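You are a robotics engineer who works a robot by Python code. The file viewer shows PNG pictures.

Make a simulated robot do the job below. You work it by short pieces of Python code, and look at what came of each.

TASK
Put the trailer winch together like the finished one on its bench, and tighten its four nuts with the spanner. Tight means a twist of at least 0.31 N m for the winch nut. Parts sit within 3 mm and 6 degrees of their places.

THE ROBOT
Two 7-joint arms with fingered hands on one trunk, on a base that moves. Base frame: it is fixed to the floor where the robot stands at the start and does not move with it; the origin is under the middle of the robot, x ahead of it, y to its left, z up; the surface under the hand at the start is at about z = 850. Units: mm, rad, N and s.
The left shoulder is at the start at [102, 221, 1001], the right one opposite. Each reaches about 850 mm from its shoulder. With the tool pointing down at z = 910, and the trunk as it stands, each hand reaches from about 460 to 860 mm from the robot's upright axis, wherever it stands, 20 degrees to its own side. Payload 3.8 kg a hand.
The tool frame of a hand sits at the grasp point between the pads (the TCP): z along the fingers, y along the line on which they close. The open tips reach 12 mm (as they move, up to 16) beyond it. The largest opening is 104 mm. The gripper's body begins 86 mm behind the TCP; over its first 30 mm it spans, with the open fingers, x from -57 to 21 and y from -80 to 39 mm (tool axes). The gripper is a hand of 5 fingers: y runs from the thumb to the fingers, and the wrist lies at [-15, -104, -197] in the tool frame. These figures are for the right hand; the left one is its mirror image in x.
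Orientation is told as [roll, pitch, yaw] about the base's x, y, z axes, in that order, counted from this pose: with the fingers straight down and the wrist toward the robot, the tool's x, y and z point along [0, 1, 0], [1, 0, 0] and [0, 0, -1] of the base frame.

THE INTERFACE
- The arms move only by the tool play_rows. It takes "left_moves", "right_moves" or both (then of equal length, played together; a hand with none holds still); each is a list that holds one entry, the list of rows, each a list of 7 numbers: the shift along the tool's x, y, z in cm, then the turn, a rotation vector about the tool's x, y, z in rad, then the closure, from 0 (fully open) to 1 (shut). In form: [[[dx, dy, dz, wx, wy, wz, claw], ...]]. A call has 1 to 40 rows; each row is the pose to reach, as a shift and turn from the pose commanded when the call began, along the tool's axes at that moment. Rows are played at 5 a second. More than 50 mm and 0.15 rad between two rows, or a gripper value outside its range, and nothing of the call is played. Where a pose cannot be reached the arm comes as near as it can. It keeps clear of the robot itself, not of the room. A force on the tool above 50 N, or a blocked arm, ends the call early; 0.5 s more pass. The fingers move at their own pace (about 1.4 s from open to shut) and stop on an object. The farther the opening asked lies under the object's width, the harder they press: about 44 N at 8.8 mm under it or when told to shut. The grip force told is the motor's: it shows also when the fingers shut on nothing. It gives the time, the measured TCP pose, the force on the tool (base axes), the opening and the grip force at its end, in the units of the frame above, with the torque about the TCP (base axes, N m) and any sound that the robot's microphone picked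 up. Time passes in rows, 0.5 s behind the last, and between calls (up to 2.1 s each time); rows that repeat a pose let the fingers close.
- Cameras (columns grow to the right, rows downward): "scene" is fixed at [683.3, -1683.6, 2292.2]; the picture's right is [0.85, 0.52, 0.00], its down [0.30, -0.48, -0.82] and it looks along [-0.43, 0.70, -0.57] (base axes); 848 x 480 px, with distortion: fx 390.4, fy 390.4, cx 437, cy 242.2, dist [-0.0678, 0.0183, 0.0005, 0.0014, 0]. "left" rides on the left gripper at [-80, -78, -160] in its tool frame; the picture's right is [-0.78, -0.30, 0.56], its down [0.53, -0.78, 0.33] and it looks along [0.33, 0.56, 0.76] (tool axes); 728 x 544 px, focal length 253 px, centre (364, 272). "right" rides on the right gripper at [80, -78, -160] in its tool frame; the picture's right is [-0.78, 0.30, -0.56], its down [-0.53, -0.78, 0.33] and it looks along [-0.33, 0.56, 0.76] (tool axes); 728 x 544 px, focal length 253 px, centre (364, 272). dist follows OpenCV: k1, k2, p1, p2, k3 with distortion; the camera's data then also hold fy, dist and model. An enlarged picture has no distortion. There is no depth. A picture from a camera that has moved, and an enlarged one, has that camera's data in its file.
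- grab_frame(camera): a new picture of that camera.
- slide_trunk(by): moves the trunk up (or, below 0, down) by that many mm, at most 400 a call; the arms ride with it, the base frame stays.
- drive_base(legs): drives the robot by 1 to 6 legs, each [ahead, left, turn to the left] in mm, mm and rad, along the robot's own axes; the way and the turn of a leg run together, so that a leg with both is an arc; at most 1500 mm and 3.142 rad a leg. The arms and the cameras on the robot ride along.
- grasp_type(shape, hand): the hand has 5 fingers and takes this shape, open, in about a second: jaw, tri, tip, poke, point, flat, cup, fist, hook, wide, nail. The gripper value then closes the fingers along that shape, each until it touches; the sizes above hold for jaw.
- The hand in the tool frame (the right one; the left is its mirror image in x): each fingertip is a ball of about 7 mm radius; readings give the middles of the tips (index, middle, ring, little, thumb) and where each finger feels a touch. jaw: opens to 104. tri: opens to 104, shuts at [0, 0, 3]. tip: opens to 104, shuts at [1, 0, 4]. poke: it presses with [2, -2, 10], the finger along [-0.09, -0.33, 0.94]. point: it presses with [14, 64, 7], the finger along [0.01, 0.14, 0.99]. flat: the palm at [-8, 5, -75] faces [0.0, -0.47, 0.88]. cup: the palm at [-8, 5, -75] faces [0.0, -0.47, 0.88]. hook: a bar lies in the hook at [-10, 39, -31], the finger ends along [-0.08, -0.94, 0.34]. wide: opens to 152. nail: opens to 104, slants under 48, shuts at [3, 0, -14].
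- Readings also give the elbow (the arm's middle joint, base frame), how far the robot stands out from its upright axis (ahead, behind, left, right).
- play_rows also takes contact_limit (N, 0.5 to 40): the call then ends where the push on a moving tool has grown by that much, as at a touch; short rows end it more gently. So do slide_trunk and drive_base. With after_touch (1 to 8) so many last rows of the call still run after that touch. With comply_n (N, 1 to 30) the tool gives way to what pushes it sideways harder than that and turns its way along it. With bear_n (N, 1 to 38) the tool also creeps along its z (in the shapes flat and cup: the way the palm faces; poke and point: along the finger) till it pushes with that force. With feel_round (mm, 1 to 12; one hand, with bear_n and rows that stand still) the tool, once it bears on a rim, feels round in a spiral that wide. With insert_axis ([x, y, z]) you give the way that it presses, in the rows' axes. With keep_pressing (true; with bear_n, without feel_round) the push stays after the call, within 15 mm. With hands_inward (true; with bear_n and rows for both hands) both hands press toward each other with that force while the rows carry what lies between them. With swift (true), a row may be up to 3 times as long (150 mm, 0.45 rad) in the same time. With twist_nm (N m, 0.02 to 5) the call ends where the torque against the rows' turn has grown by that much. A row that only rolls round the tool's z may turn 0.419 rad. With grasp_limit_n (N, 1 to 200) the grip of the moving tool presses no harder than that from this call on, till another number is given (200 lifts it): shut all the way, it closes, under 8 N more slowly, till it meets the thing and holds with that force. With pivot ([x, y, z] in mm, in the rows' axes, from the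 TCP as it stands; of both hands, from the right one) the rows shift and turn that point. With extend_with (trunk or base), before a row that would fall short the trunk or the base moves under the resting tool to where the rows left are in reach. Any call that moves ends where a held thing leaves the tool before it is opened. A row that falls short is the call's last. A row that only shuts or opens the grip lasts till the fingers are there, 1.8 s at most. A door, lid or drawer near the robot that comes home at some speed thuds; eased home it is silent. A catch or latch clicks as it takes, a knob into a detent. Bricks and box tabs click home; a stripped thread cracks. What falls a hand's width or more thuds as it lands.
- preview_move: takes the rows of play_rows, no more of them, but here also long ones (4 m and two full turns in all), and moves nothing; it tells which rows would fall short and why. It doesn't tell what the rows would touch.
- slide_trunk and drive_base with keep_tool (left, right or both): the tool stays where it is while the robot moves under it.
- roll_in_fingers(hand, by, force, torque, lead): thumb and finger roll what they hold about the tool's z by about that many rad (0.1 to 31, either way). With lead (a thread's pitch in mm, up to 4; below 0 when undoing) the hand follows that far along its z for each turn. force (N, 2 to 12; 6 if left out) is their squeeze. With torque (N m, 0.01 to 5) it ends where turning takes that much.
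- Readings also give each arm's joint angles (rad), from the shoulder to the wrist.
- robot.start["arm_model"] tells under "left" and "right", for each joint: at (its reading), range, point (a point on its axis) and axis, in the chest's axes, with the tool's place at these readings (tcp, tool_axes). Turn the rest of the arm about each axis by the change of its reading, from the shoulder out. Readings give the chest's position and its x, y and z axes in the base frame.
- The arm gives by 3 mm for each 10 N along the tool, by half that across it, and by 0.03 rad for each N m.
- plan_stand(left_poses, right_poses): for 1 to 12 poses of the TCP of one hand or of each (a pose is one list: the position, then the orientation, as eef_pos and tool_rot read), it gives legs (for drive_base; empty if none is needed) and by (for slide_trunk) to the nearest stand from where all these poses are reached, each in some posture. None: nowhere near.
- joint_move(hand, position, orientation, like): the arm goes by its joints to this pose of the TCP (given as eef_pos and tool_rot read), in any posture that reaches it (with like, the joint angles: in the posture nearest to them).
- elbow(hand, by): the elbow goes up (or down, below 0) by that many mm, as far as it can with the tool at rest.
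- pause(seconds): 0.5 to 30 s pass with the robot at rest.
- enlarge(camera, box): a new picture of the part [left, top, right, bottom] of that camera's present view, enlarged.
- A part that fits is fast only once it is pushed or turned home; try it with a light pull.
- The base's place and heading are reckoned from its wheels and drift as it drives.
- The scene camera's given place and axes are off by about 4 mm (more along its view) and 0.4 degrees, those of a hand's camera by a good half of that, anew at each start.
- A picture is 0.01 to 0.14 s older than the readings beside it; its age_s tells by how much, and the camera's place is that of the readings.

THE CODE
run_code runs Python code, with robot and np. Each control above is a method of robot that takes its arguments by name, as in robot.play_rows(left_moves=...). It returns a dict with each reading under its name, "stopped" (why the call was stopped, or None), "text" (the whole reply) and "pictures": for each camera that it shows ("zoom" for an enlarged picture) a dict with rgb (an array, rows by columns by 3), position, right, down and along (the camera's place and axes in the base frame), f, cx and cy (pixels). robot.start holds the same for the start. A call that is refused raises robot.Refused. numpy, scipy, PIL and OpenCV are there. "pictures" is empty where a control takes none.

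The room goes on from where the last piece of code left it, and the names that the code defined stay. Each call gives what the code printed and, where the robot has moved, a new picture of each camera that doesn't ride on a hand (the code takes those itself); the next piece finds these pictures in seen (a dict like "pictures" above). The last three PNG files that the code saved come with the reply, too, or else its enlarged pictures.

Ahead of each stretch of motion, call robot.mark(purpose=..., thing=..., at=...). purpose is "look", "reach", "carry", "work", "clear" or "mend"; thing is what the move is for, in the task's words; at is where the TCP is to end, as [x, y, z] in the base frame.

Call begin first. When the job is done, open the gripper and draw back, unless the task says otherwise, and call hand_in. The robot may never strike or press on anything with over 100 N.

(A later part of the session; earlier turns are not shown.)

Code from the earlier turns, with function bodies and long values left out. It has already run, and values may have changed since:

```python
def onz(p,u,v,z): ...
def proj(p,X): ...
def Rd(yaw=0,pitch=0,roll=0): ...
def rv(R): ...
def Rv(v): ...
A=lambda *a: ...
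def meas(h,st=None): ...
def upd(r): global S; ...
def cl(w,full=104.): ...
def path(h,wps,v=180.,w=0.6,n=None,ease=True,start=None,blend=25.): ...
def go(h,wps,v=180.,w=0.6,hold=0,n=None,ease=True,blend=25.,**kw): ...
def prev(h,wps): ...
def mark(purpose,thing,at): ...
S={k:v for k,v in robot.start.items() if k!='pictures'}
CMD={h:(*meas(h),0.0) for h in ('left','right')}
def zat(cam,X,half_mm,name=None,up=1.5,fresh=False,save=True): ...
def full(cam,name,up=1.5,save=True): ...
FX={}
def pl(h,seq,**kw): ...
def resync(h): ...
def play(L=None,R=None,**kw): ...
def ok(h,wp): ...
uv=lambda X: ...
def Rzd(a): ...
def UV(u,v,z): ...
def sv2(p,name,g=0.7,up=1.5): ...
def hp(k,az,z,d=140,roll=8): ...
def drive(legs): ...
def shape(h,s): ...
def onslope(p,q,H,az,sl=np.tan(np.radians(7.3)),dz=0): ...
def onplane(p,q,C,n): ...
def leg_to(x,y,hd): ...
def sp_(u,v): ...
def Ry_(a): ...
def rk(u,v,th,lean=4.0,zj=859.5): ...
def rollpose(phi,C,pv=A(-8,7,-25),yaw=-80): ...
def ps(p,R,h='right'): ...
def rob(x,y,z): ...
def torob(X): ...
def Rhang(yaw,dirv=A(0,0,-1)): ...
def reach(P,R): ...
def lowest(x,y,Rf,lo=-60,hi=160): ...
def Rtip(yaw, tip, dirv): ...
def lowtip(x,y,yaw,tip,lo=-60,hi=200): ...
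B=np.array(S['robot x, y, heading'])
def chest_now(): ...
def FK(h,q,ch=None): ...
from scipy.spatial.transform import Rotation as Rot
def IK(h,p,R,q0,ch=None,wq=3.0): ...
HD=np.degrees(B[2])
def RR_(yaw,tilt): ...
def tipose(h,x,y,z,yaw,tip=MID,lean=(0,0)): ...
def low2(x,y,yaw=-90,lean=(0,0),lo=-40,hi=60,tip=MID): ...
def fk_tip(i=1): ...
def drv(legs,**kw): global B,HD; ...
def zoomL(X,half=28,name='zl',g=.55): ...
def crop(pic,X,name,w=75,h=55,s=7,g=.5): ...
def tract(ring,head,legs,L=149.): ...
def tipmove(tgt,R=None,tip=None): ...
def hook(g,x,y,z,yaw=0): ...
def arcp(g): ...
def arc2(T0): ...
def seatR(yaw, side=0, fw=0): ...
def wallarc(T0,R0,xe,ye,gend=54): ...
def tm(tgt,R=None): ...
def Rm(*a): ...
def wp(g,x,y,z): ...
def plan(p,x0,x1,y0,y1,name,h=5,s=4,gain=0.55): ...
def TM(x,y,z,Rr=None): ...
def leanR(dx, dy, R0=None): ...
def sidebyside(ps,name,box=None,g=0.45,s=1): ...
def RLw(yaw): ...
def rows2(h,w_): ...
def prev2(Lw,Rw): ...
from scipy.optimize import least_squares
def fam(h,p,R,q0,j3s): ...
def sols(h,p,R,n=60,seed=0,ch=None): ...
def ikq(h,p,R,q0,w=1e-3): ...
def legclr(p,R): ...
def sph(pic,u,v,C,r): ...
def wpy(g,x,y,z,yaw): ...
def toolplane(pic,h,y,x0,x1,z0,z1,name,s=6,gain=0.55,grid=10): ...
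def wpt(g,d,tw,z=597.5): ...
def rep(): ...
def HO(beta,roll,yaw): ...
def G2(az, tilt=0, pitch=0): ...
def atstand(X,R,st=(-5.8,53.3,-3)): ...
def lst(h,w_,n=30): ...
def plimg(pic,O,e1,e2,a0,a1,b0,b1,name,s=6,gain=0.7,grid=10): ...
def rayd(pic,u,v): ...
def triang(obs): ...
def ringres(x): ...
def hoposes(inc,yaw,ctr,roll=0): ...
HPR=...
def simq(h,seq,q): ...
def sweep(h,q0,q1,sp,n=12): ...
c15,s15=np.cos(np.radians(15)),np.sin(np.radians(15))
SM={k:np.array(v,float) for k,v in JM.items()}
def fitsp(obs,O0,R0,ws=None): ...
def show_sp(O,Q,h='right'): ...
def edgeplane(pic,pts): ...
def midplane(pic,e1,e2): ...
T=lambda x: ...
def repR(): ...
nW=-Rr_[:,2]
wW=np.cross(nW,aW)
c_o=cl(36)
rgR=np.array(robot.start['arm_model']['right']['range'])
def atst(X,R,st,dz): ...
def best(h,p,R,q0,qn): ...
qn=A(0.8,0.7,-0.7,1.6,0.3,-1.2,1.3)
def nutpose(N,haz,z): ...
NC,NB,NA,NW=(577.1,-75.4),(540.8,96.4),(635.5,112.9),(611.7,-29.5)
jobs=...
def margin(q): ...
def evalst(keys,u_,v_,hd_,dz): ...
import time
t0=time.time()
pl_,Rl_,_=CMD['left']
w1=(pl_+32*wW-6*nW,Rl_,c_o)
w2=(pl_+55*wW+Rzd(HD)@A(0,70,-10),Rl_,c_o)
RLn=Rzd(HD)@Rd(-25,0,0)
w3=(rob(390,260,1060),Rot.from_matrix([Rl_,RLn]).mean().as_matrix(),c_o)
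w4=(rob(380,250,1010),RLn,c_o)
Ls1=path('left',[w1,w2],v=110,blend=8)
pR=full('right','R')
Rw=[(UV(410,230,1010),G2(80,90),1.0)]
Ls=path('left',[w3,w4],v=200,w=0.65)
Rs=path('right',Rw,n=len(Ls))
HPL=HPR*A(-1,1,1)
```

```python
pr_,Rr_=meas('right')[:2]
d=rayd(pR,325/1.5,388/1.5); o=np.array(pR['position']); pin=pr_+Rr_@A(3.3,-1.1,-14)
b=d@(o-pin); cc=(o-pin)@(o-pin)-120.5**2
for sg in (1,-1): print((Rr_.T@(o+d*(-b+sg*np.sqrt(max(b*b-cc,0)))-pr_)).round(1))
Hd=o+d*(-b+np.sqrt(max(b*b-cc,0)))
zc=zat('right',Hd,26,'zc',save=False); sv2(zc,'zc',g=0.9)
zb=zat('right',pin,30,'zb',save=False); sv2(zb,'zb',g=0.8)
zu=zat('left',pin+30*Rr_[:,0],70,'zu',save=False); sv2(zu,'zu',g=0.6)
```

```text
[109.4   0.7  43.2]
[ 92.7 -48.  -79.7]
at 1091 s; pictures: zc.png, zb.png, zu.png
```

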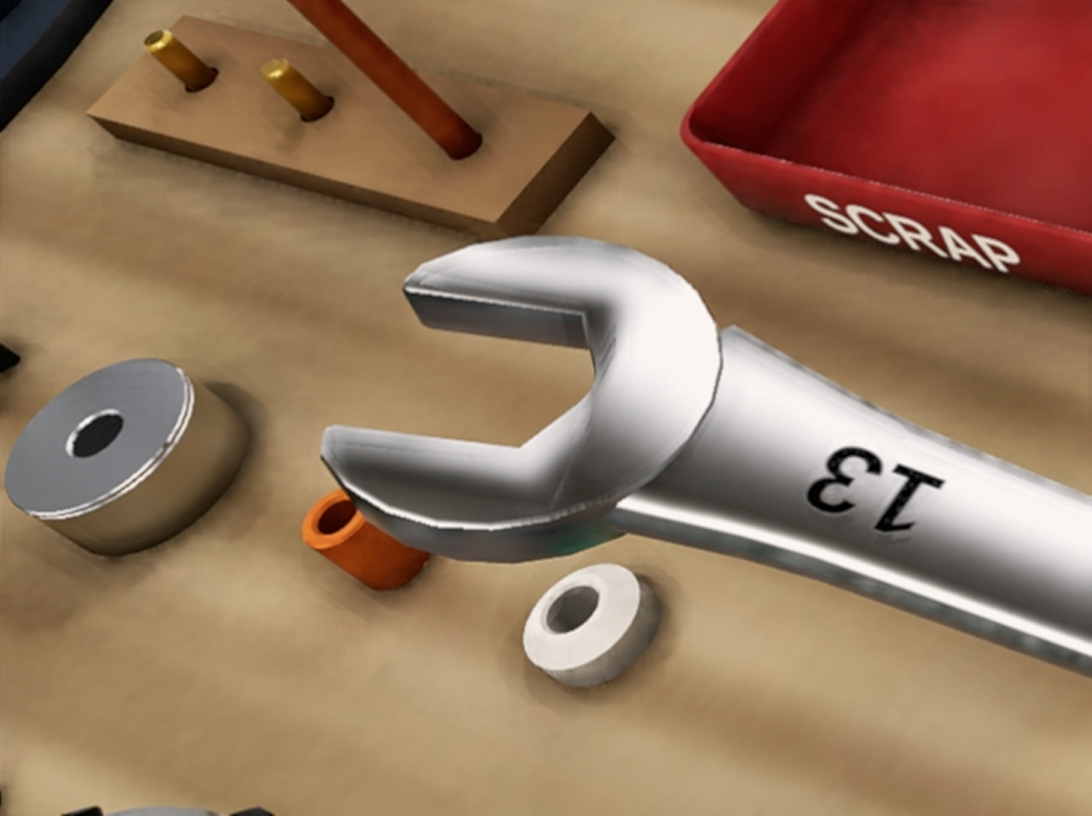

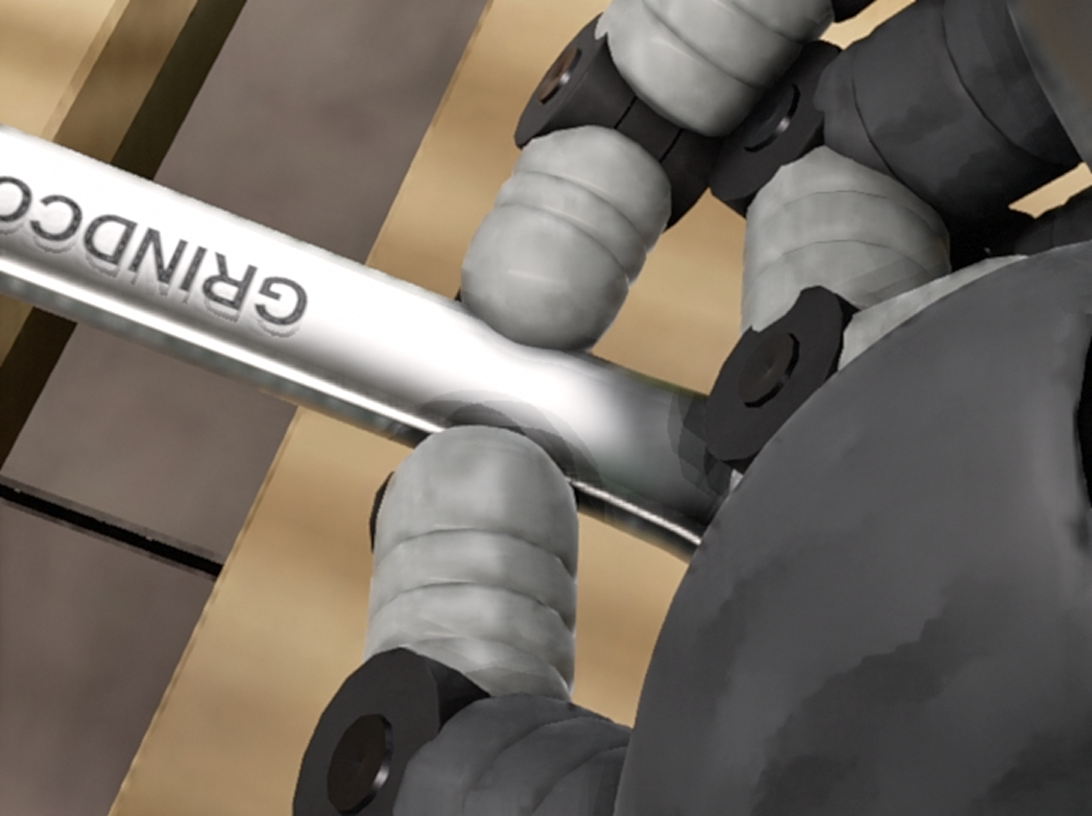

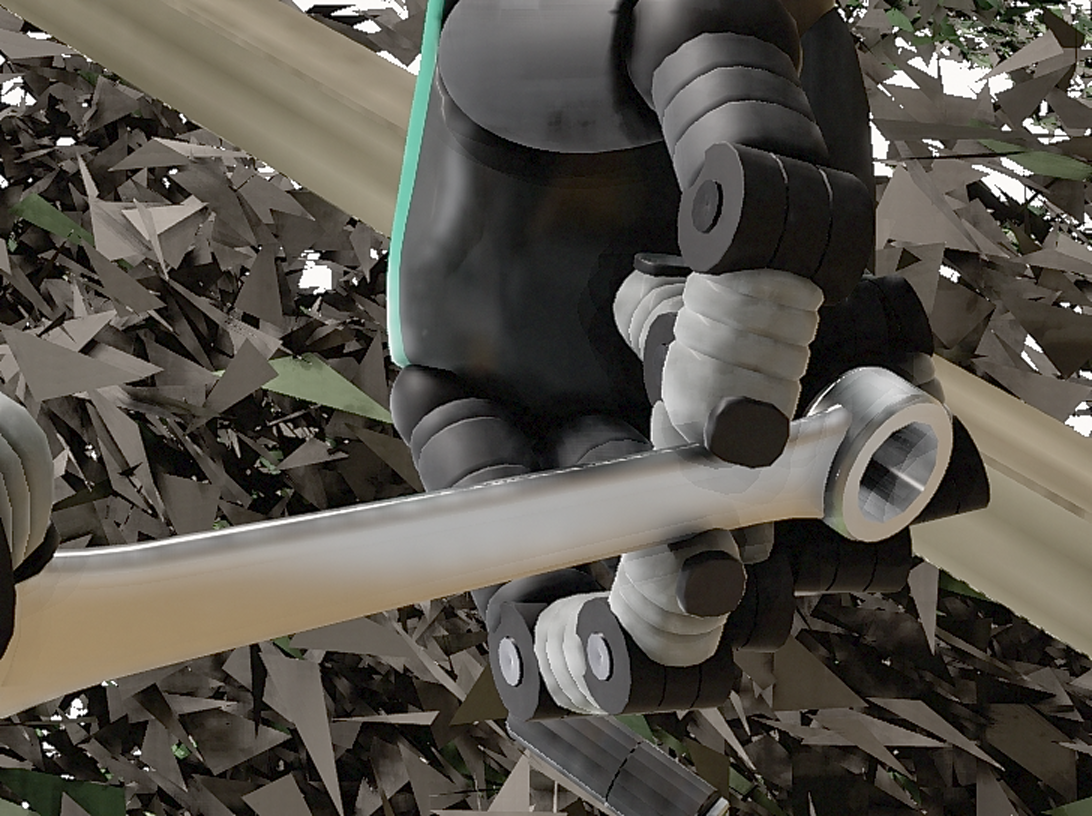

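```python
def fitjaw(pic,pts,O0,Q0,Lp=120.5,wp_=3.0,h='right'):
    p_,R_=meas(h)[:2]; ft=np.array(S[h+'_fingertips']); pin=p_+R_@(0.5*(ft[0]+ft[4])+A(0.6,0,0.6))
    def f(x):
        Q=Rv(x[3:])@Q0; O=O0+x[:3]
        e=[(proj(pic,O+Q@SM[k]).ravel()-A(u,v)/1.5) for k,(u,v) in pts.items()]
        m_=Q.T@(pin-O)-A(-Lp*c15,Lp*s15,-2.75)
        return np.r_[np.concatenate(e),wp_*m_]
    s=least_squares(f,np.zeros(6)); O=O0+s.x[:3]; Q=Rv(s.x[3:])@Q0
    JO=R_.T@(O-p_); JQ=R_.T@Q; a=JQ@A(c15,-s15,0)
    print('res',s.fun.round(1)); print('jaw in tool',JO.round(1),'droop %.1f yaw %.1f roll %.1f'%(np.degrees(np.arcsin(a[2])),np.degrees(np.arctan2(a[1],a[0])),np.degrees(np.arcsin(JQ[1,2]))))
    return JO,JQ
Q0=Rr_@Rv(A(0,-np.radians(28),0))@np.diag([1,-1,-1.])@Rzd(15)
JO,JQ=fitjaw(zc,dict(tL=(329,428),cL=(521,447),cR=(584,314),tR=(405,289)),Hd,Q0)
def sppose(Xjaw,az,pitch=0,JO_=None,JQ_=None):
    # tool pose that puts the jaw's middle (lettered face) at Xjaw, shank pointing at az (ring -> jaw), jaw end down by pitch
    JO_=JO if JO_ is None else JO_; JQ_=JQ if JQ_ is None else JQ_
    Q=Rzd(az)@Rv(A(0,np.radians(pitch),0))@Rzd(15); R_=Q@JQ_.T
    return (np.array(Xjaw,float)-R_@JO_,R_,1.0)
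w_=sppose(UV(450,330,960),80); print(uv(w_[0]).round(),w_[0][2],w_[1].round(2))
```

```text
res [ 3.2 -1.5 -0.  -0.4 -0.8  0.6 -2.6  1.1  0.3 -1.   0. ]
jaw in tool [112.8  -2.   37.8] droop 26.4 yaw -0.4 roll 2.6
[412. 219.] 943.6551594585494 [[ 0.14  0.98  0.12]
 [ 0.88 -0.18  0.43]
 [ 0.45  0.05 -0.89]]
at 1091 s; pictures: none, as the robot has not moved
```

```python
Rw=[sppose(UV(470,250,950),70)]
Ls=path('left',[w3,w4],v=200,w=0.65); Rs=path('right',Rw,n=len(Ls)); print(len(Ls))
t=robot.preview_move(left_moves=rows2('left',Ls),right_moves=rows2('right',Rs))['text'].split('\n')[0]; print(t)
def headzoom(name='zc',half=26,g=0.9):
    p_,R_=meas('right')[:2]; z=zat('right',p_+R_@JO,half,name,save=False); sv2(z,name,g=g)
    print({k:tuple((proj(z,p_+R_@(JO+JQ@SM[k])).ravel()*1.5).round().astype(int).tolist()) for k in ('tL','cL','cR','tR')}); return z
if t.startswith('every'):
    mark('carry','spanner',Rw[0][0])
    play(L=Ls,R=Rs); repR(); print(S['right_joint angles'],S['left_joint angles'])
    zc=headzoom(); pR=full('right','R')
```

```text
17
every row is in reach
None w 3.4 F 7.8 [[4.8, 8.2, -12.9], [1.7, -13.3, -14.2]] [[4.0, 4.4, -8.7], [-14.3, 3.8, -32.5], None, None, [0.8, -9.8, -6.6]] False [0.6, 0.2, 0.0] [-0.03, 0.05, 0.03]
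[0.552, 1.499, -0.761, 2.45, 0.524, -1.037, 1.895] [0.159, 2.557, -0.264, 2.45, -0.77, 0.147, 3.026]
{'tL': (388, 439), 'cL': (576, 459), 'cR': (639, 327), 'tR': (456, 304)}
at 1096 s; pictures: scene, zc.png, R.png
```

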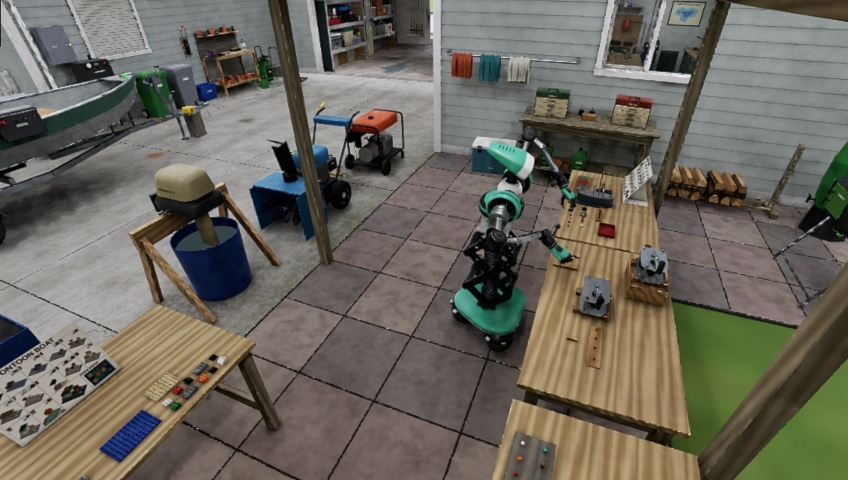

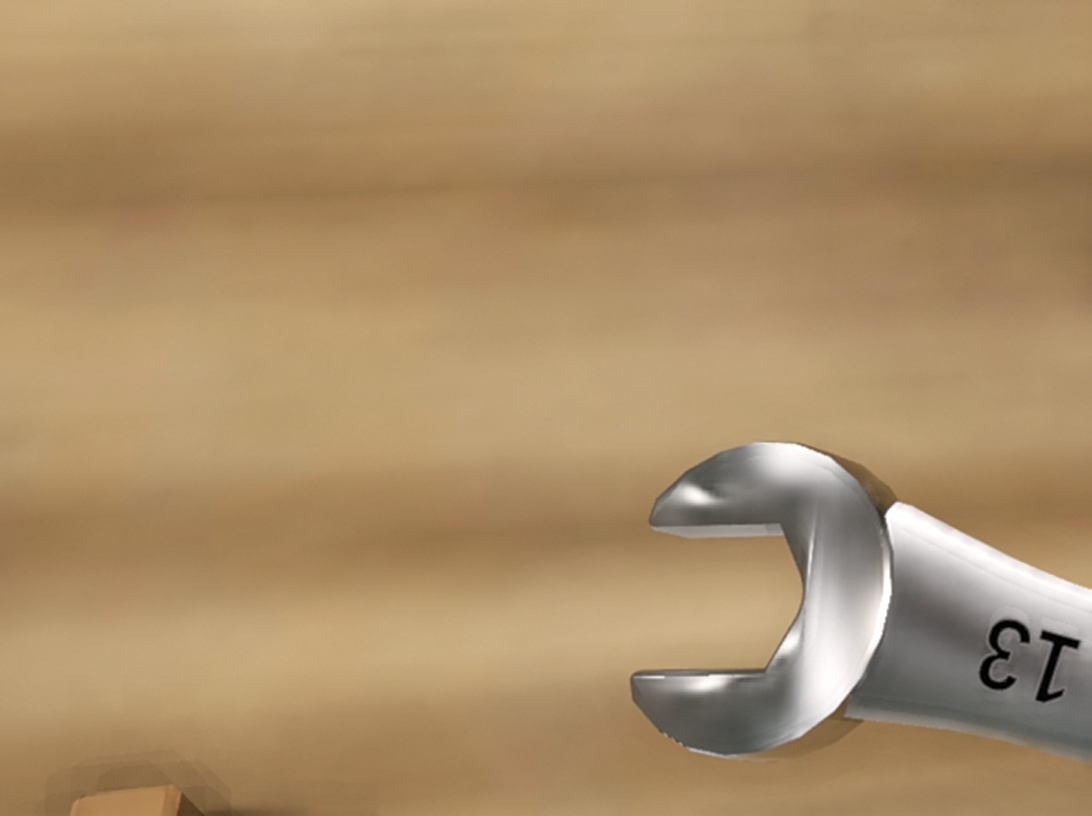

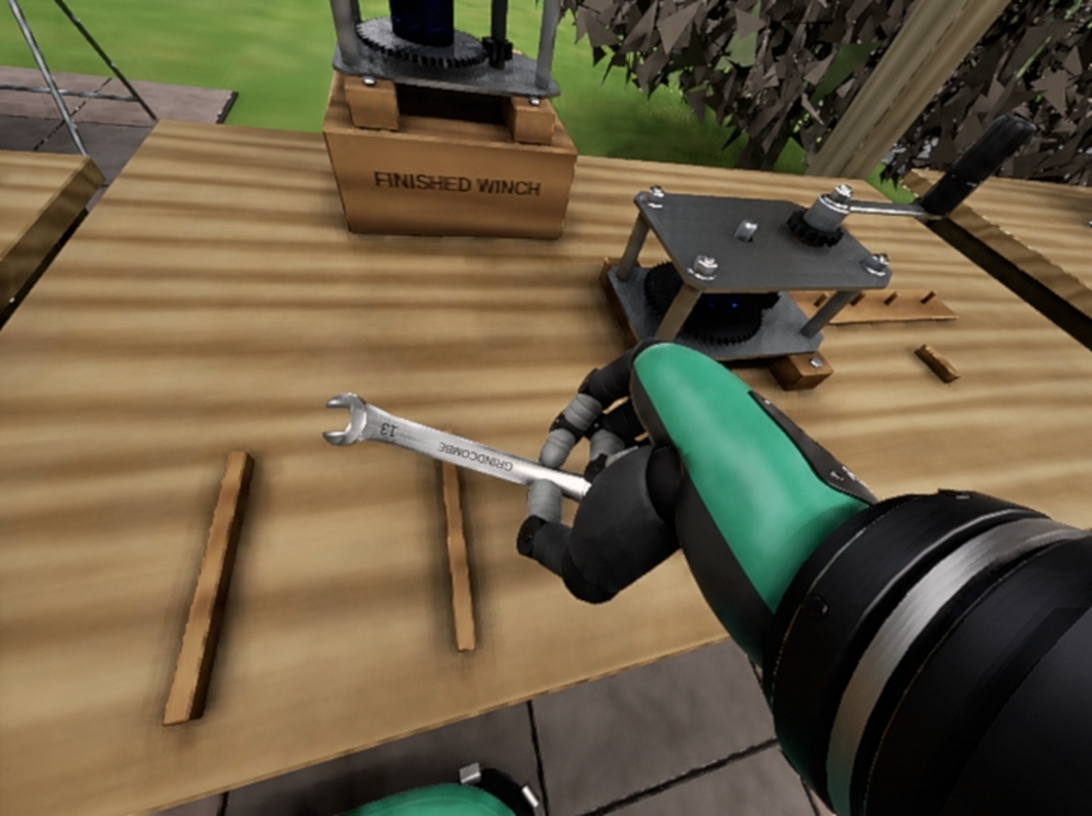

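```python
pr_,Rr_=meas('right')[:2]
JO,JQ=fitjaw(zc,dict(tL=(633,675),cL=(767,670),cR=(782,524),tR=(650,524)),pr_+Rr_@JO,Rr_@JQ,wp_=0.6)
Q=Rr_@JQ; O_=pr_+Rr_@JO
print('jaw',uv(O_).round(),O_[2].round(1),'ring',uv(O_+Q@SM['ringB']).round(),(O_+Q@SM['ringB'])[2].round(1),'n',Q[:,2].round(2),'tcp',uv(pr_).round(),pr_[2])
print('ring in tool',(JO+JQ@SM['ringT']).round(1))
zb=zat('right',pr_+Rr_@A(3,0,-10),30,'zb',save=False); sv2(zb,'zb',g=0.8)
zu=zat('left',pr_,90,'zu',save=False); sv2(zu,'zu',g=0.7)
```

```text
res [ 0.7 -0.3 -0.9 -0.1  0.4 -1.1 -0.3  1.4  1.3 -1.7  0.8]
jaw in tool [94.4 -1.5 62.2] droop 39.8 yaw 2.3 roll -25.8
jaw [468. 245.] 920.8 ring [391. 120.] 949.4 n [-0.36  0.37  0.85] tcp [412. 148.] 934.6
ring in tool [-19.7  -6.7 -34.3]
at 1096 s; pictures: zb.png, zu.png
```

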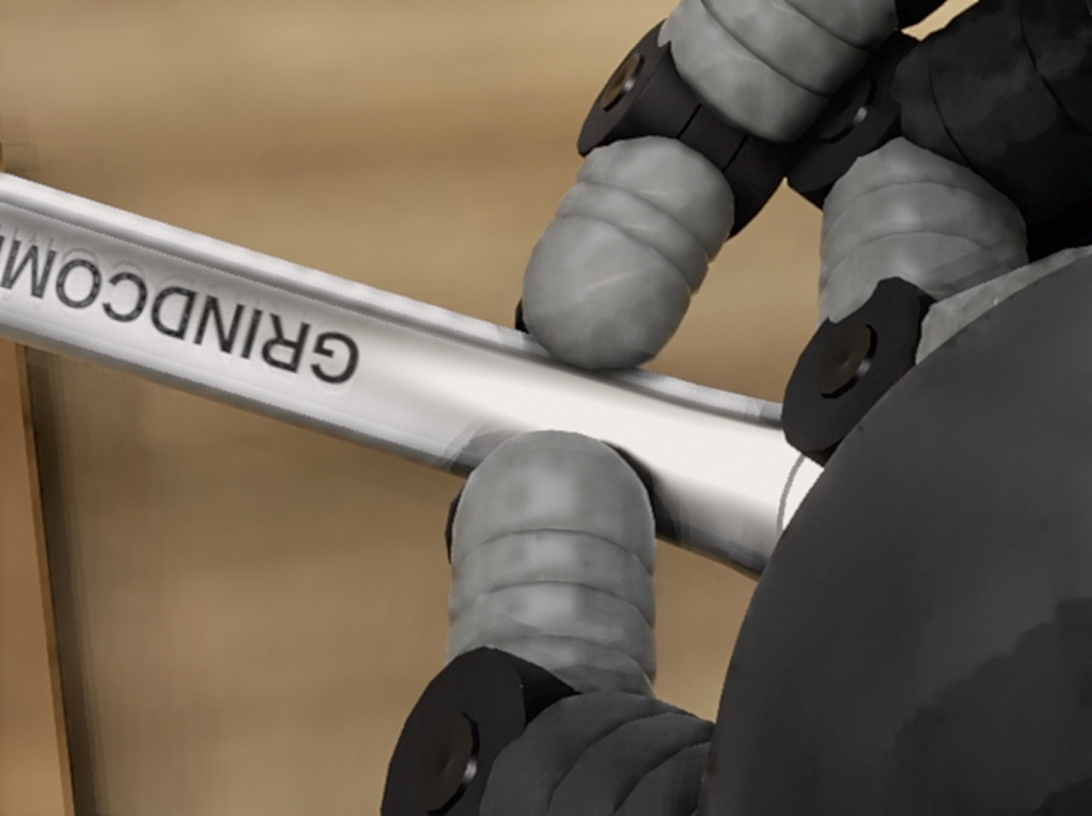

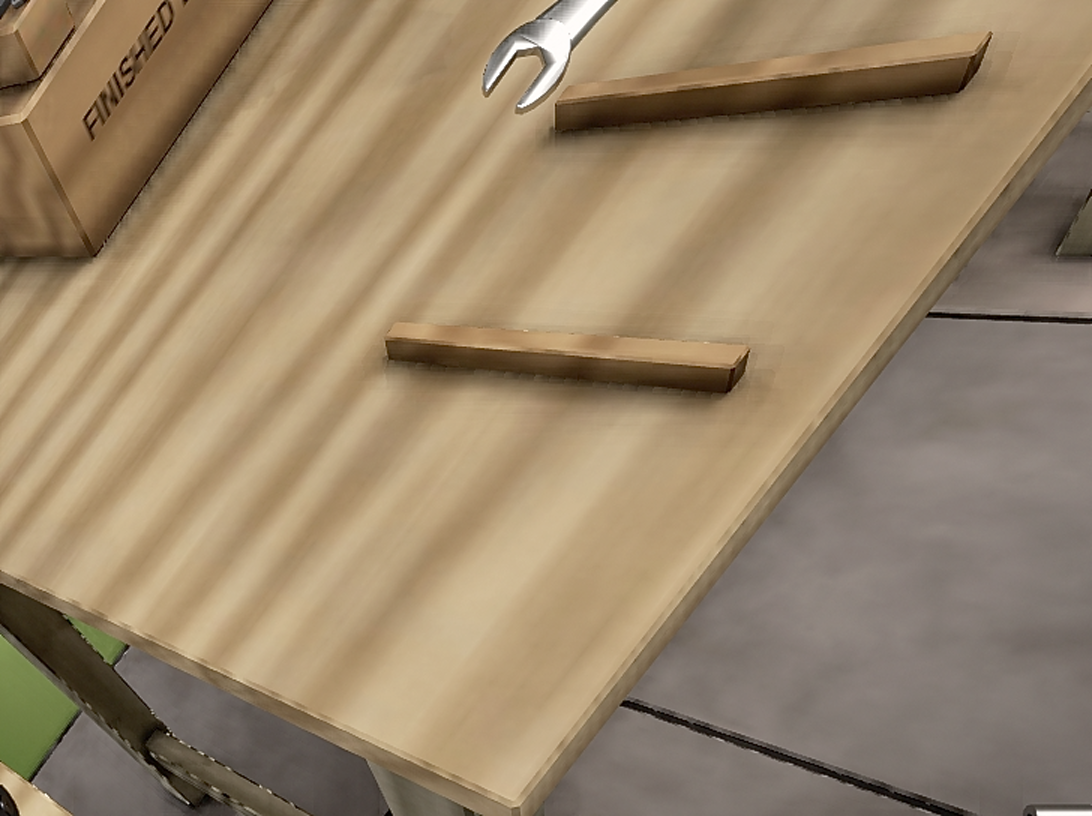

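```python
pR=full('right','R',save=False)
for nm,(a,b,z) in dict(stickBfar=(447,433,862),stickBnear=(465,645,862),studB=(705,258,976.8),studC=(880,255,976.5),runR=(802,386,852.5)).items(): print(nm,uv(onz(pR,a/1.5,b/1.5,z)).round(1))
pc_,Rc_,_=CMD['right']
Rv0=G2(70,90)
u0,v0=uv(pc_)
Rw=[(UV(418,v0-70,915),Rc_,1.0),(UV(422,v0-100,872),Rc_,1.0),(UV(422,v0-100,855),Rv0,1.0)]
Rs=path('right',Rw,v=130,w=0.5,blend=12); print(len(Rs))
assert ok('right',Rs)
mark('mend','spanner',UV(422,v0-100,844))
pl('right',Rs); repR()
go('right',[(UV(422,v0-100,838),Rv0,1.0)],v=20,ease=False,contact_limit=2.0); repR(); print(meas('right')[0])
pR=full('right','R')
```

```text
stickBfar [487.2 189.9]
stickBnear [352.2 192. ]
studB [533.4  10.6]
studC [ 540.3 -159.5]
runR [ 502.3 -163.2]
12
None w 3.5 F 7.2 [[3.6, 7.0, -13.2], [3.1, -12.6, -13.6]] [[3.5, 3.7, -10.9], None, None, None, [3.4, -8.9, -6.8]] False [0.4, 0.8, -0.9] [0.01, -0.02, -0.04]
stopped in row 4 (right hand): the force on the tool changed by as much as was asked; the commanded pose now lies on the row's line, as far along as the tool got w 4.5 F 7.5 [[4.4, 9.2, -12.3], [3.0, -11.9, -15.7]] [[3.0, 5.4, -9.0], None, None, None, [1.6, -7.0, -7.8]] False [0.0, -0.3, -0.1] [0.01, -0.01, 0.01]
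[406.1 119.9 847.7]
at 1100 s; pictures: scene, R.png
```

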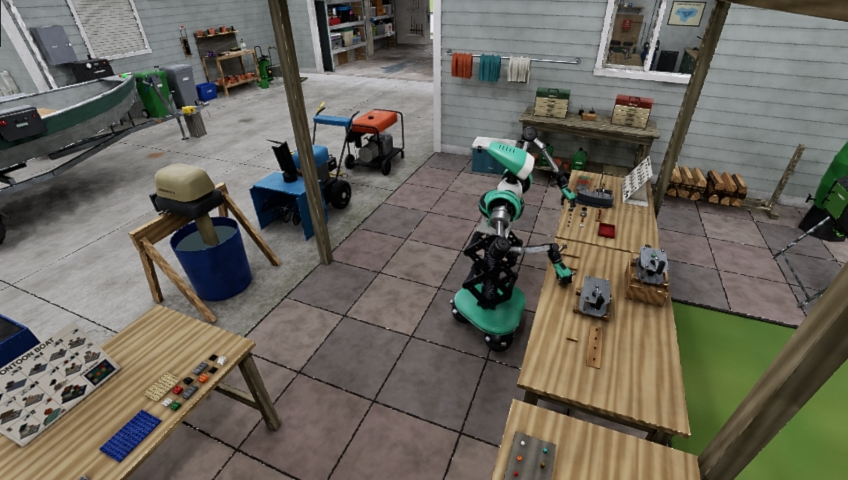

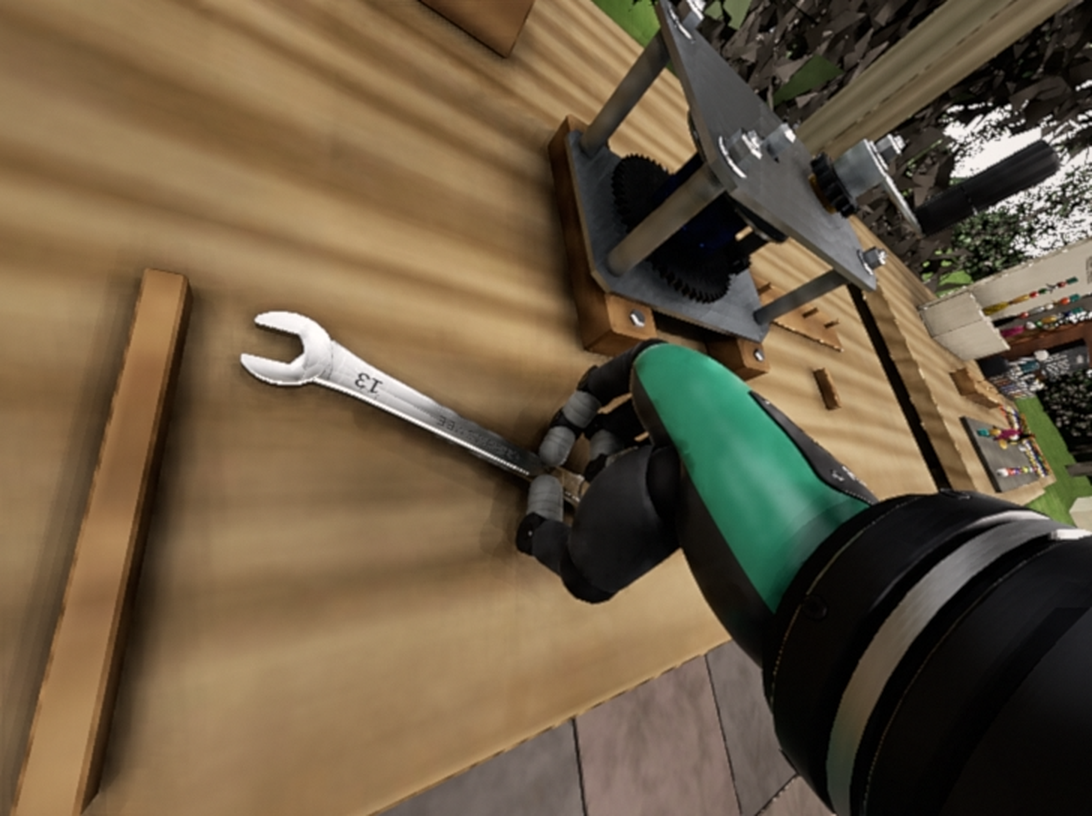

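```python
pc_,Rc_,_=CMD['right']; c22=cl(23)
mark('clear','spanner',pc_+A(0,0,14))
pl('right',[(pc_,Rc_,c22),(pc_+A(0,0,5),Rc_,c22),(pc_+A(0,0,14),Rc_,c22)])
r=robot.slide_trunk(by=160,keep_tool='right'); upd(r); resync('left'); resync('right')
print(S['stopped'],S['trunk travel left (down, up)'],meas('right')[0],CMD['right'],S['right_joint angles'],torob(S['left_eef_pos']),S['left_joint angles'])
pR=full('right','R')
zc=zat('right',UV(470,150,855),26,'zc',save=False); sv2(zc,'zc',g=0.9)
```

```text
None [-418.0, 38.0] [406.8 120.  860.6] (array([407.45, 119.2 , 862.  ]), array([[ 0.342,  0.94 ,  0.   ],
       [ 0.94 , -0.342,  0.   ],
       [ 0.   ,  0.   , -1.   ]]), 0.7788461538461539) [0.401, 1.016, -0.981, 1.714, 0.251, -1.031, 1.484] [ 380.249  249.789 1169.9  ] [-0.072, 2.559, -0.187, 2.354, -0.707, 0.127, 2.983]
at 1105 s; pictures: scene, R.png, zc.png
```

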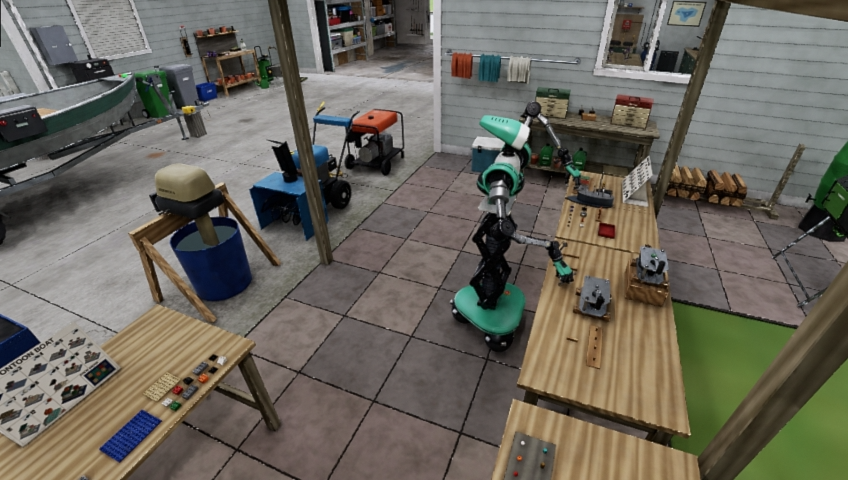

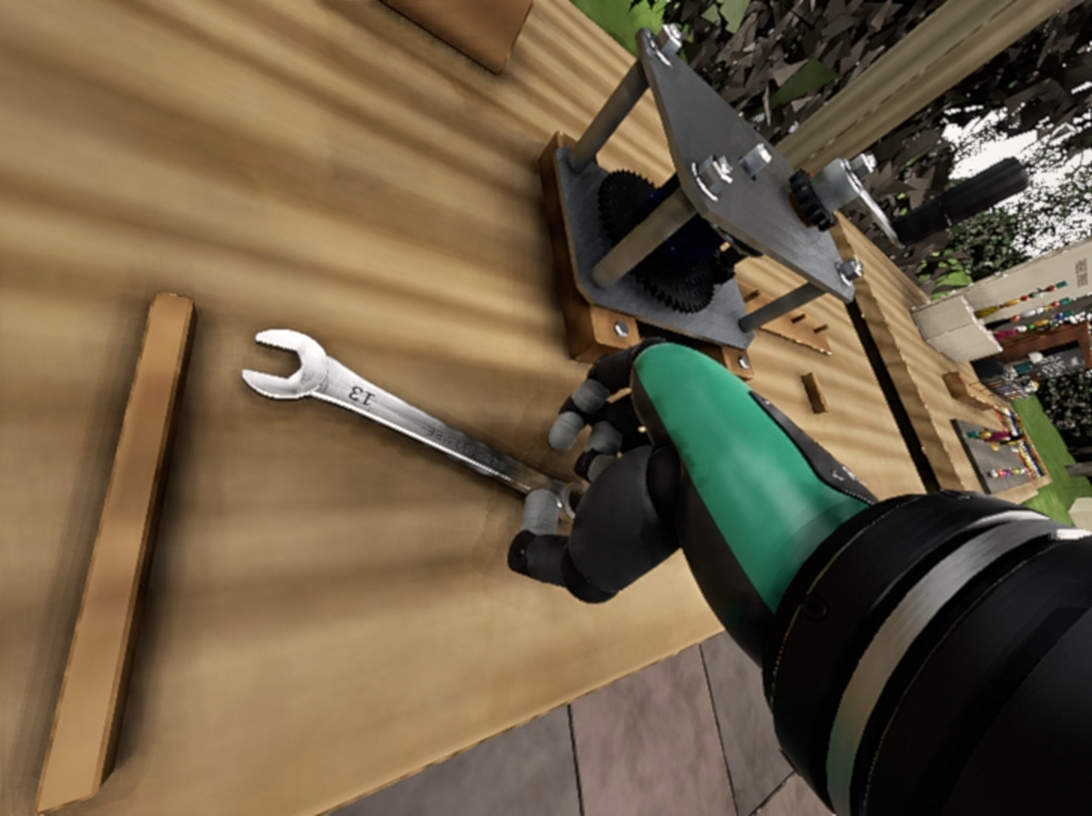

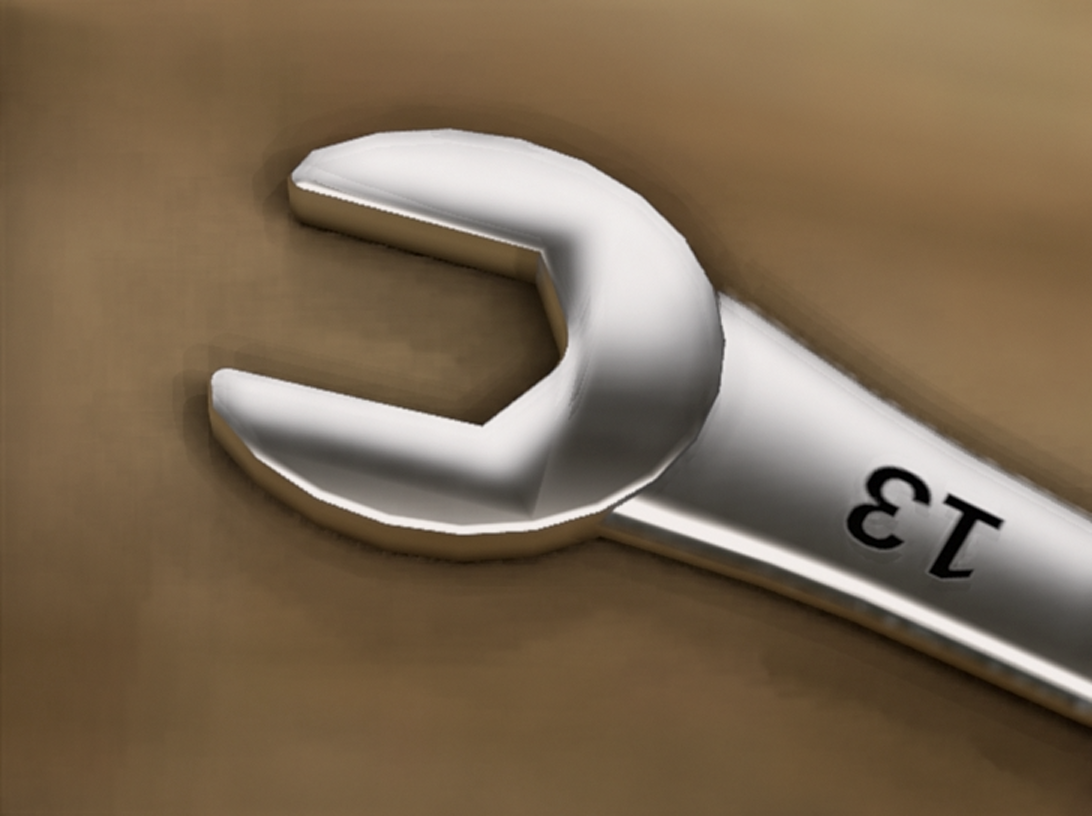

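```python
print({k:np.round(v,1).tolist() for k,v in FX.items()} if isinstance(FX,dict) else FX)
zw=zat('right',UV(575,-55,975),75,'zw',save=False); sv2(zw,'zw',g=0.7)
zx=zat('right',UV(500,-60,870),75,'zx',save=False); sv2(zx,'zx',g=0.6)
zb=zat('right',UV(415,35,856),30,'zb',save=False); sv2(zb,'zb',g=0.8)
for zz in (856,858):
    P_={k:onz(zc,u/1.5,v/1.5,zz) for k,(u,v) in dict(tL=(215,372),cL=(483,426),ap=(568,347),cR=(543,251),tR=(292,182)).items()}
    print(zz,{k:uv(v).round(1).tolist() for k,v in P_.items()},np.linalg.norm(P_['cL']-P_['cR']).round(2))
```

```text
{'axle': [599.4, 40.6, 976.9], 'bolt1': [668.6, 103.4, 886.9], 'bolt2': [512.9, 76.1, 886.8], 'bolt3': [537.9, -66.9, 887.5], 'bolt4': [693.7, -39.6, 887.1], 'brass': [453.0, 80.9, 861.3], 'cap': [512.2, -289.1, 864.8], 'coverpin': [499.0, 418.6, 892.2], 'crankhub': [747.6, -297.2, 873.3], 'crankpin': [874.2, -287.6, 886.1], 'cv_c0': [497.6, 455.0, 867.7], 'cv_c1': [519.7, 418.3, 871.3], 'cv_c2': [486.0, 337.4, 880.3], 'cv_c3': [457.5, 329.8, 880.3], 'cv_hC': [471.0, 350.1, 878.5], 'cv_hP': [450.8, 403.3, 872.2], 'cv_hX': [385.1, 430.0, 868.0], 'disc': [654.3, 530.6, 866.1], 'drum': [372.1, 26.1, 898.0], 'gear': [744.4, 47.5, 870.9], 'grip': [485.0, -547.1, 922.7], 'm_A': [848.4, 393.6, 1076.1], 'm_B': [755.1, 377.2, 1076.0], 'm_C': [791.8, 206.5, 1076.1], 'm_axle': [814.2, 322.2, 1075.3], 'm_cap': [861.1, 217.4, 1088.7], 'm_pin': [826.2, 252.3, 1108.0], 'nut0': [360.7, -61.3, 863.1], 'nut1': [488.0, -201.4, 862.9], 'nut3': [763.2, -349.0, 863.6], 'pawl': [647.6, -63.4, 986.0], 'pin': [611.7, -29.5, 1008.8], 'pinion': [801.2, -160.1, 954.1], 'ratchet': [553.5, 168.4, 860.7], 'spacer1': [664.3, -156.5, 932.2], 'spacer2': [674.6, -215.6, 932.3], 'spacer3': [685.1, -274.9, 932.3], 'studA': [635.5, 112.9, 976.7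], 'studB': [540.8, 96.4, 976.8], 'studC': [577.1, -75.4, 976.5]}
856 {'tL': [467.6, 169.4], 'cL': [465.7, 155.4], 'ap': [472.1, 151.1], 'cR': [479.1, 153.0], 'tR': [481.6, 166.8]} 13.55
858 {'tL': [466.7, 169.3], 'cL': [464.9, 155.4], 'ap': [471.2, 151.2], 'cR': [478.0, 153.0], 'tR': [480.5, 166.7]} 13.39
at 1105 s; pictures: zw.png, zx.png, zb.png
```

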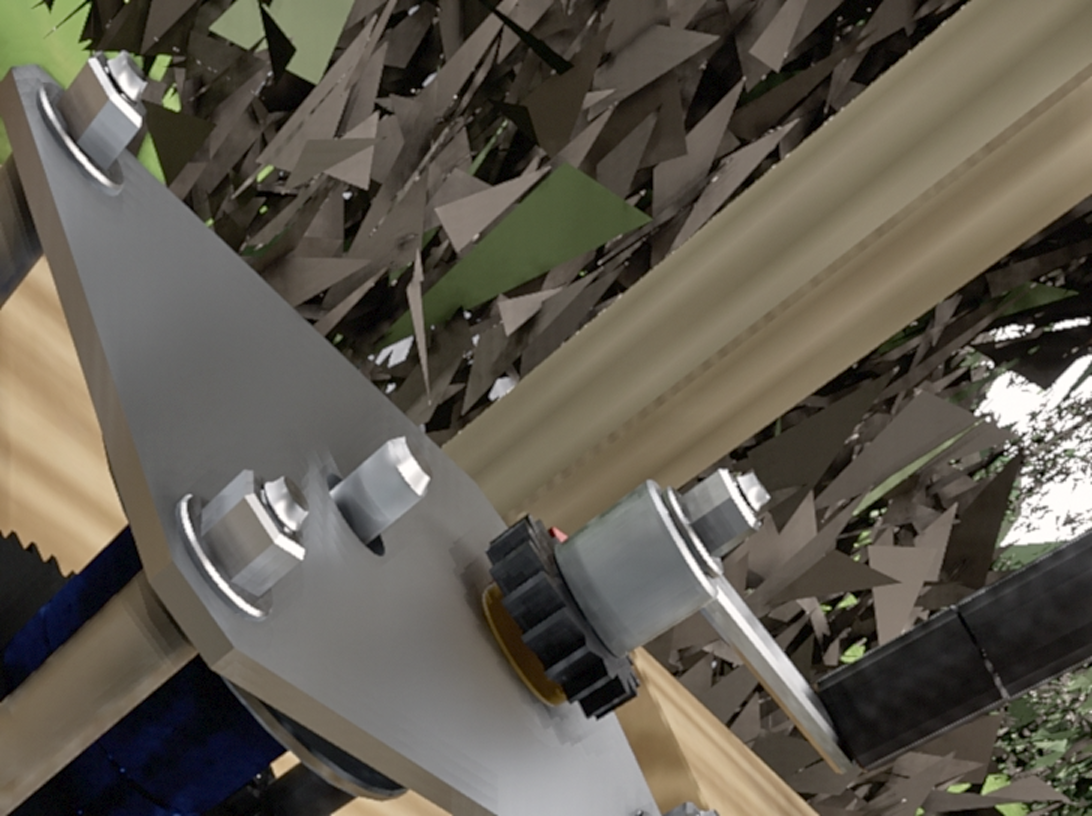

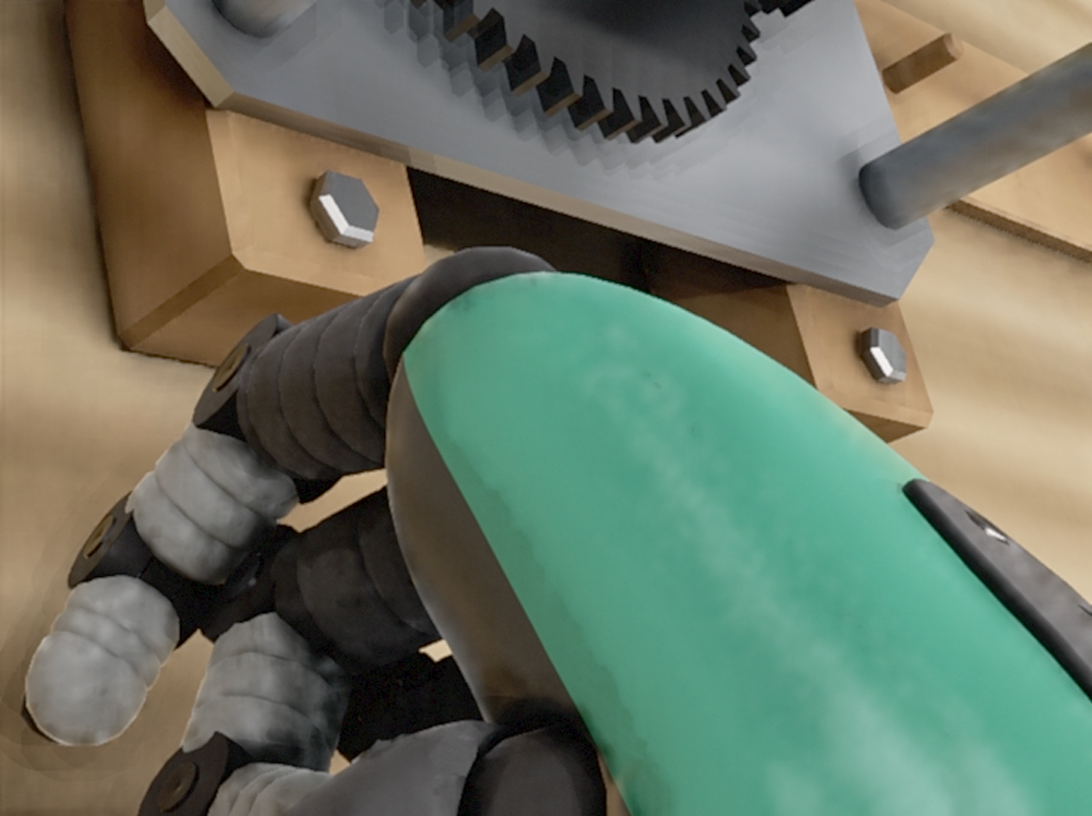

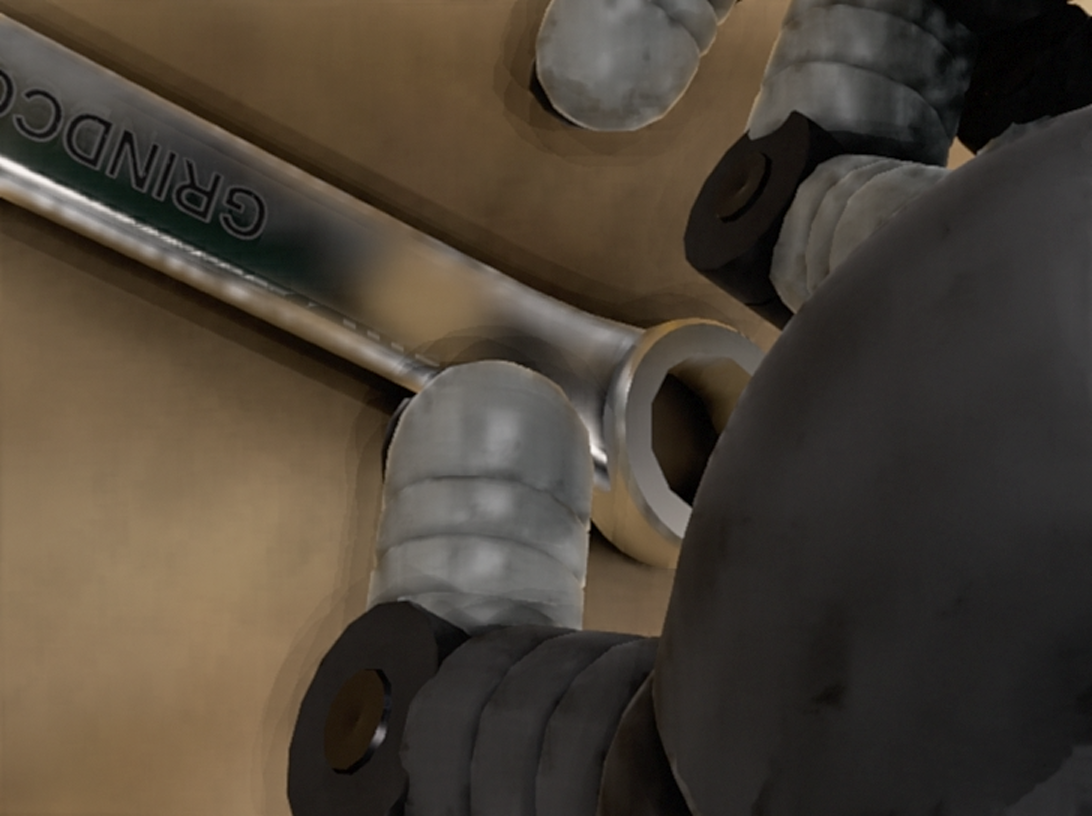

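```python
def fitwinch(obs,x0=(0,0,0,0)):
    c=A(600,20,0)
    def T_(x,P): return Rzd(x[3])@(np.array(P,float)-c)+c+x[:3]
    s=least_squares(lambda x:np.concatenate([proj(pic,T_(x,FX[k])).ravel()-A(u,v)/1.5 for pic,k,u,v in obs]),np.array(x0,float))
    print('winch shift',s.x.round(2),'res',s.fun.round(1)); x=s.x.copy()
    return lambda P:T_(x,P)
WT=fitwinch([(zw,'studA',128,76),(zw,'studB',289,503),(zw,'axle',409,466),(zw,'pin',757,490),(zx,'bolt2',347,203),(zx,'bolt3',887,353)],(-15,10,0,0))
for k in ('studA','studB','studC','axle','pin','bolt2','bolt3'): print(k,uv(WT(FX[k])).round(1),WT(FX[k])[2].round(1))
zr_=WT(A(0,0,882))[2]
for nm,(a,b) in dict(Lrun_endL=(232,256),Lrun_plateR=(408,167),Lrun_plateL=(207,110),Rrun_plateL=(786,285),Rrun_endR=(933,415),Rrun_plateR=(897,302)).items(): print(nm,uv(onz(zx,a/1.5,b/1.5,zr_)).round(1))
print('Lrun foot',uv(onz(zx,123/1.5,345/1.5,WT(A(0,0,852.5))[2])).round(1))
print('bush',uv(WT(UV(591,-60,860))).round(1))
print('ring',uv(onz(zb,712/1.5,440/1.5,859)).round(1))
```

```text
winch shift [-7.04 -2.36 -3.82 -0.18] res [-0.2  0.  -0.9 -2.   1.9 -1.6 -3.5  1.3  1.1  1.8  1.4  0.7]
studA [638.4  -0.4] 972.9
studB [542.3   0.1] 973.0
studC [ 547.6 -175.4] 972.7
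axle [590.  -65.2] 973.1
pin [ 589.8 -136.4] 1005.0
bolt2 [511.2 -15. ] 883.0
bolt3 [ 510.5 -160.2] 883.6
Lrun_endL [501.6   5.3]
Lrun_plateR [525.5 -36.7]
Lrun_plateL [525.    4.6]
Rrun_plateL [ 524.5 -140.7]
Rrun_endR [ 503.1 -182.7]
Rrun_plateR [ 528.6 -183.3]
Lrun foot [502.8   1.2]
bush [583.7 -61.1]
ring [409.3  22.1]
at 1105 s; pictures: none, as the robot has not moved
```

```python
Rp=G2(74.9,90)
pk=UV(419.9,42.3,850)
mark('reach','spanner',UV(419.9,42.3,842.5))
go('right',[(pk,Rp,c22)],v=40)
go('right',[(UV(419.9,42.3,838),Rp,c22)],v=12,ease=False,contact_limit=2.0)
print(S['stopped'],meas('right')[0],S['right_touch'] if 'right_touch' in S['text'] else None)
pc_,Rc_,_=CMD['right']
pl('right',[(pc_,Rc_,1.0)]*5,bear_n=3,grasp_limit_n=6.5); resync('right'); CMD['right']=(CMD['right'][0],CMD['right'][1],1.0)
repR(); print(meas('right')[0],CMD['right'][0])
pc_,Rc_,_=CMD['right']
mark('carry','spanner',pc_+A(0,0,5))
z0=meas('right')[0][2]
pl('right',[(A(pc_[0],pc_[1],z0+2),Rc_,1.0),(A(pc_[0],pc_[1],z0+4.5),Rc_,1.0)]); repR(); print(meas('right')[0])
pr_,Rr_=meas('right')[:2]
zc=zat('right',pr_+Rr_@A(127,0,-8),26,'zc',save=False); sv2(zc,'zc',g=0.9)
zb=zat('right',pr_+Rr_@A(3,0,-10),30,'zb',save=False); sv2(zb,'zb',g=0.8)
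```

```text
stopped in row 5 (right hand): the force on the tool changed by as much as was asked; the commanded pose now lies on the row's line, as far along as the tool got [405.5 114.3 843.1] [[6.1, 15.2, -7.0], None, None, None, None]
None w 7.3 F 5.0 [[3.8, 9.2, -13.9], [2.6, -12.5, -14.8]] [[4.6, 6.4, -12.5], None, None, None, [3.0, -7.1, -11.7]] False [-0.1, -0.2, 2.8] [0.03, 0.01, 0.04]
[405.5 114.4 843.1] [406.35 114.5  842.  ]
None w 6.7 F 5.3 [[3.1, 8.7, -13.4], [2.6, -12.5, -14.8]] [[3.1, 3.8, -9.5], None, None, None, [3.3, -8.0, -10.3]] False [0.5, 0.3, -0.3] [0.02, 0.01, -0.01]
[404.6 115.  847.9]
at 1111 s; pictures: scene, zc.png, zb.png
```

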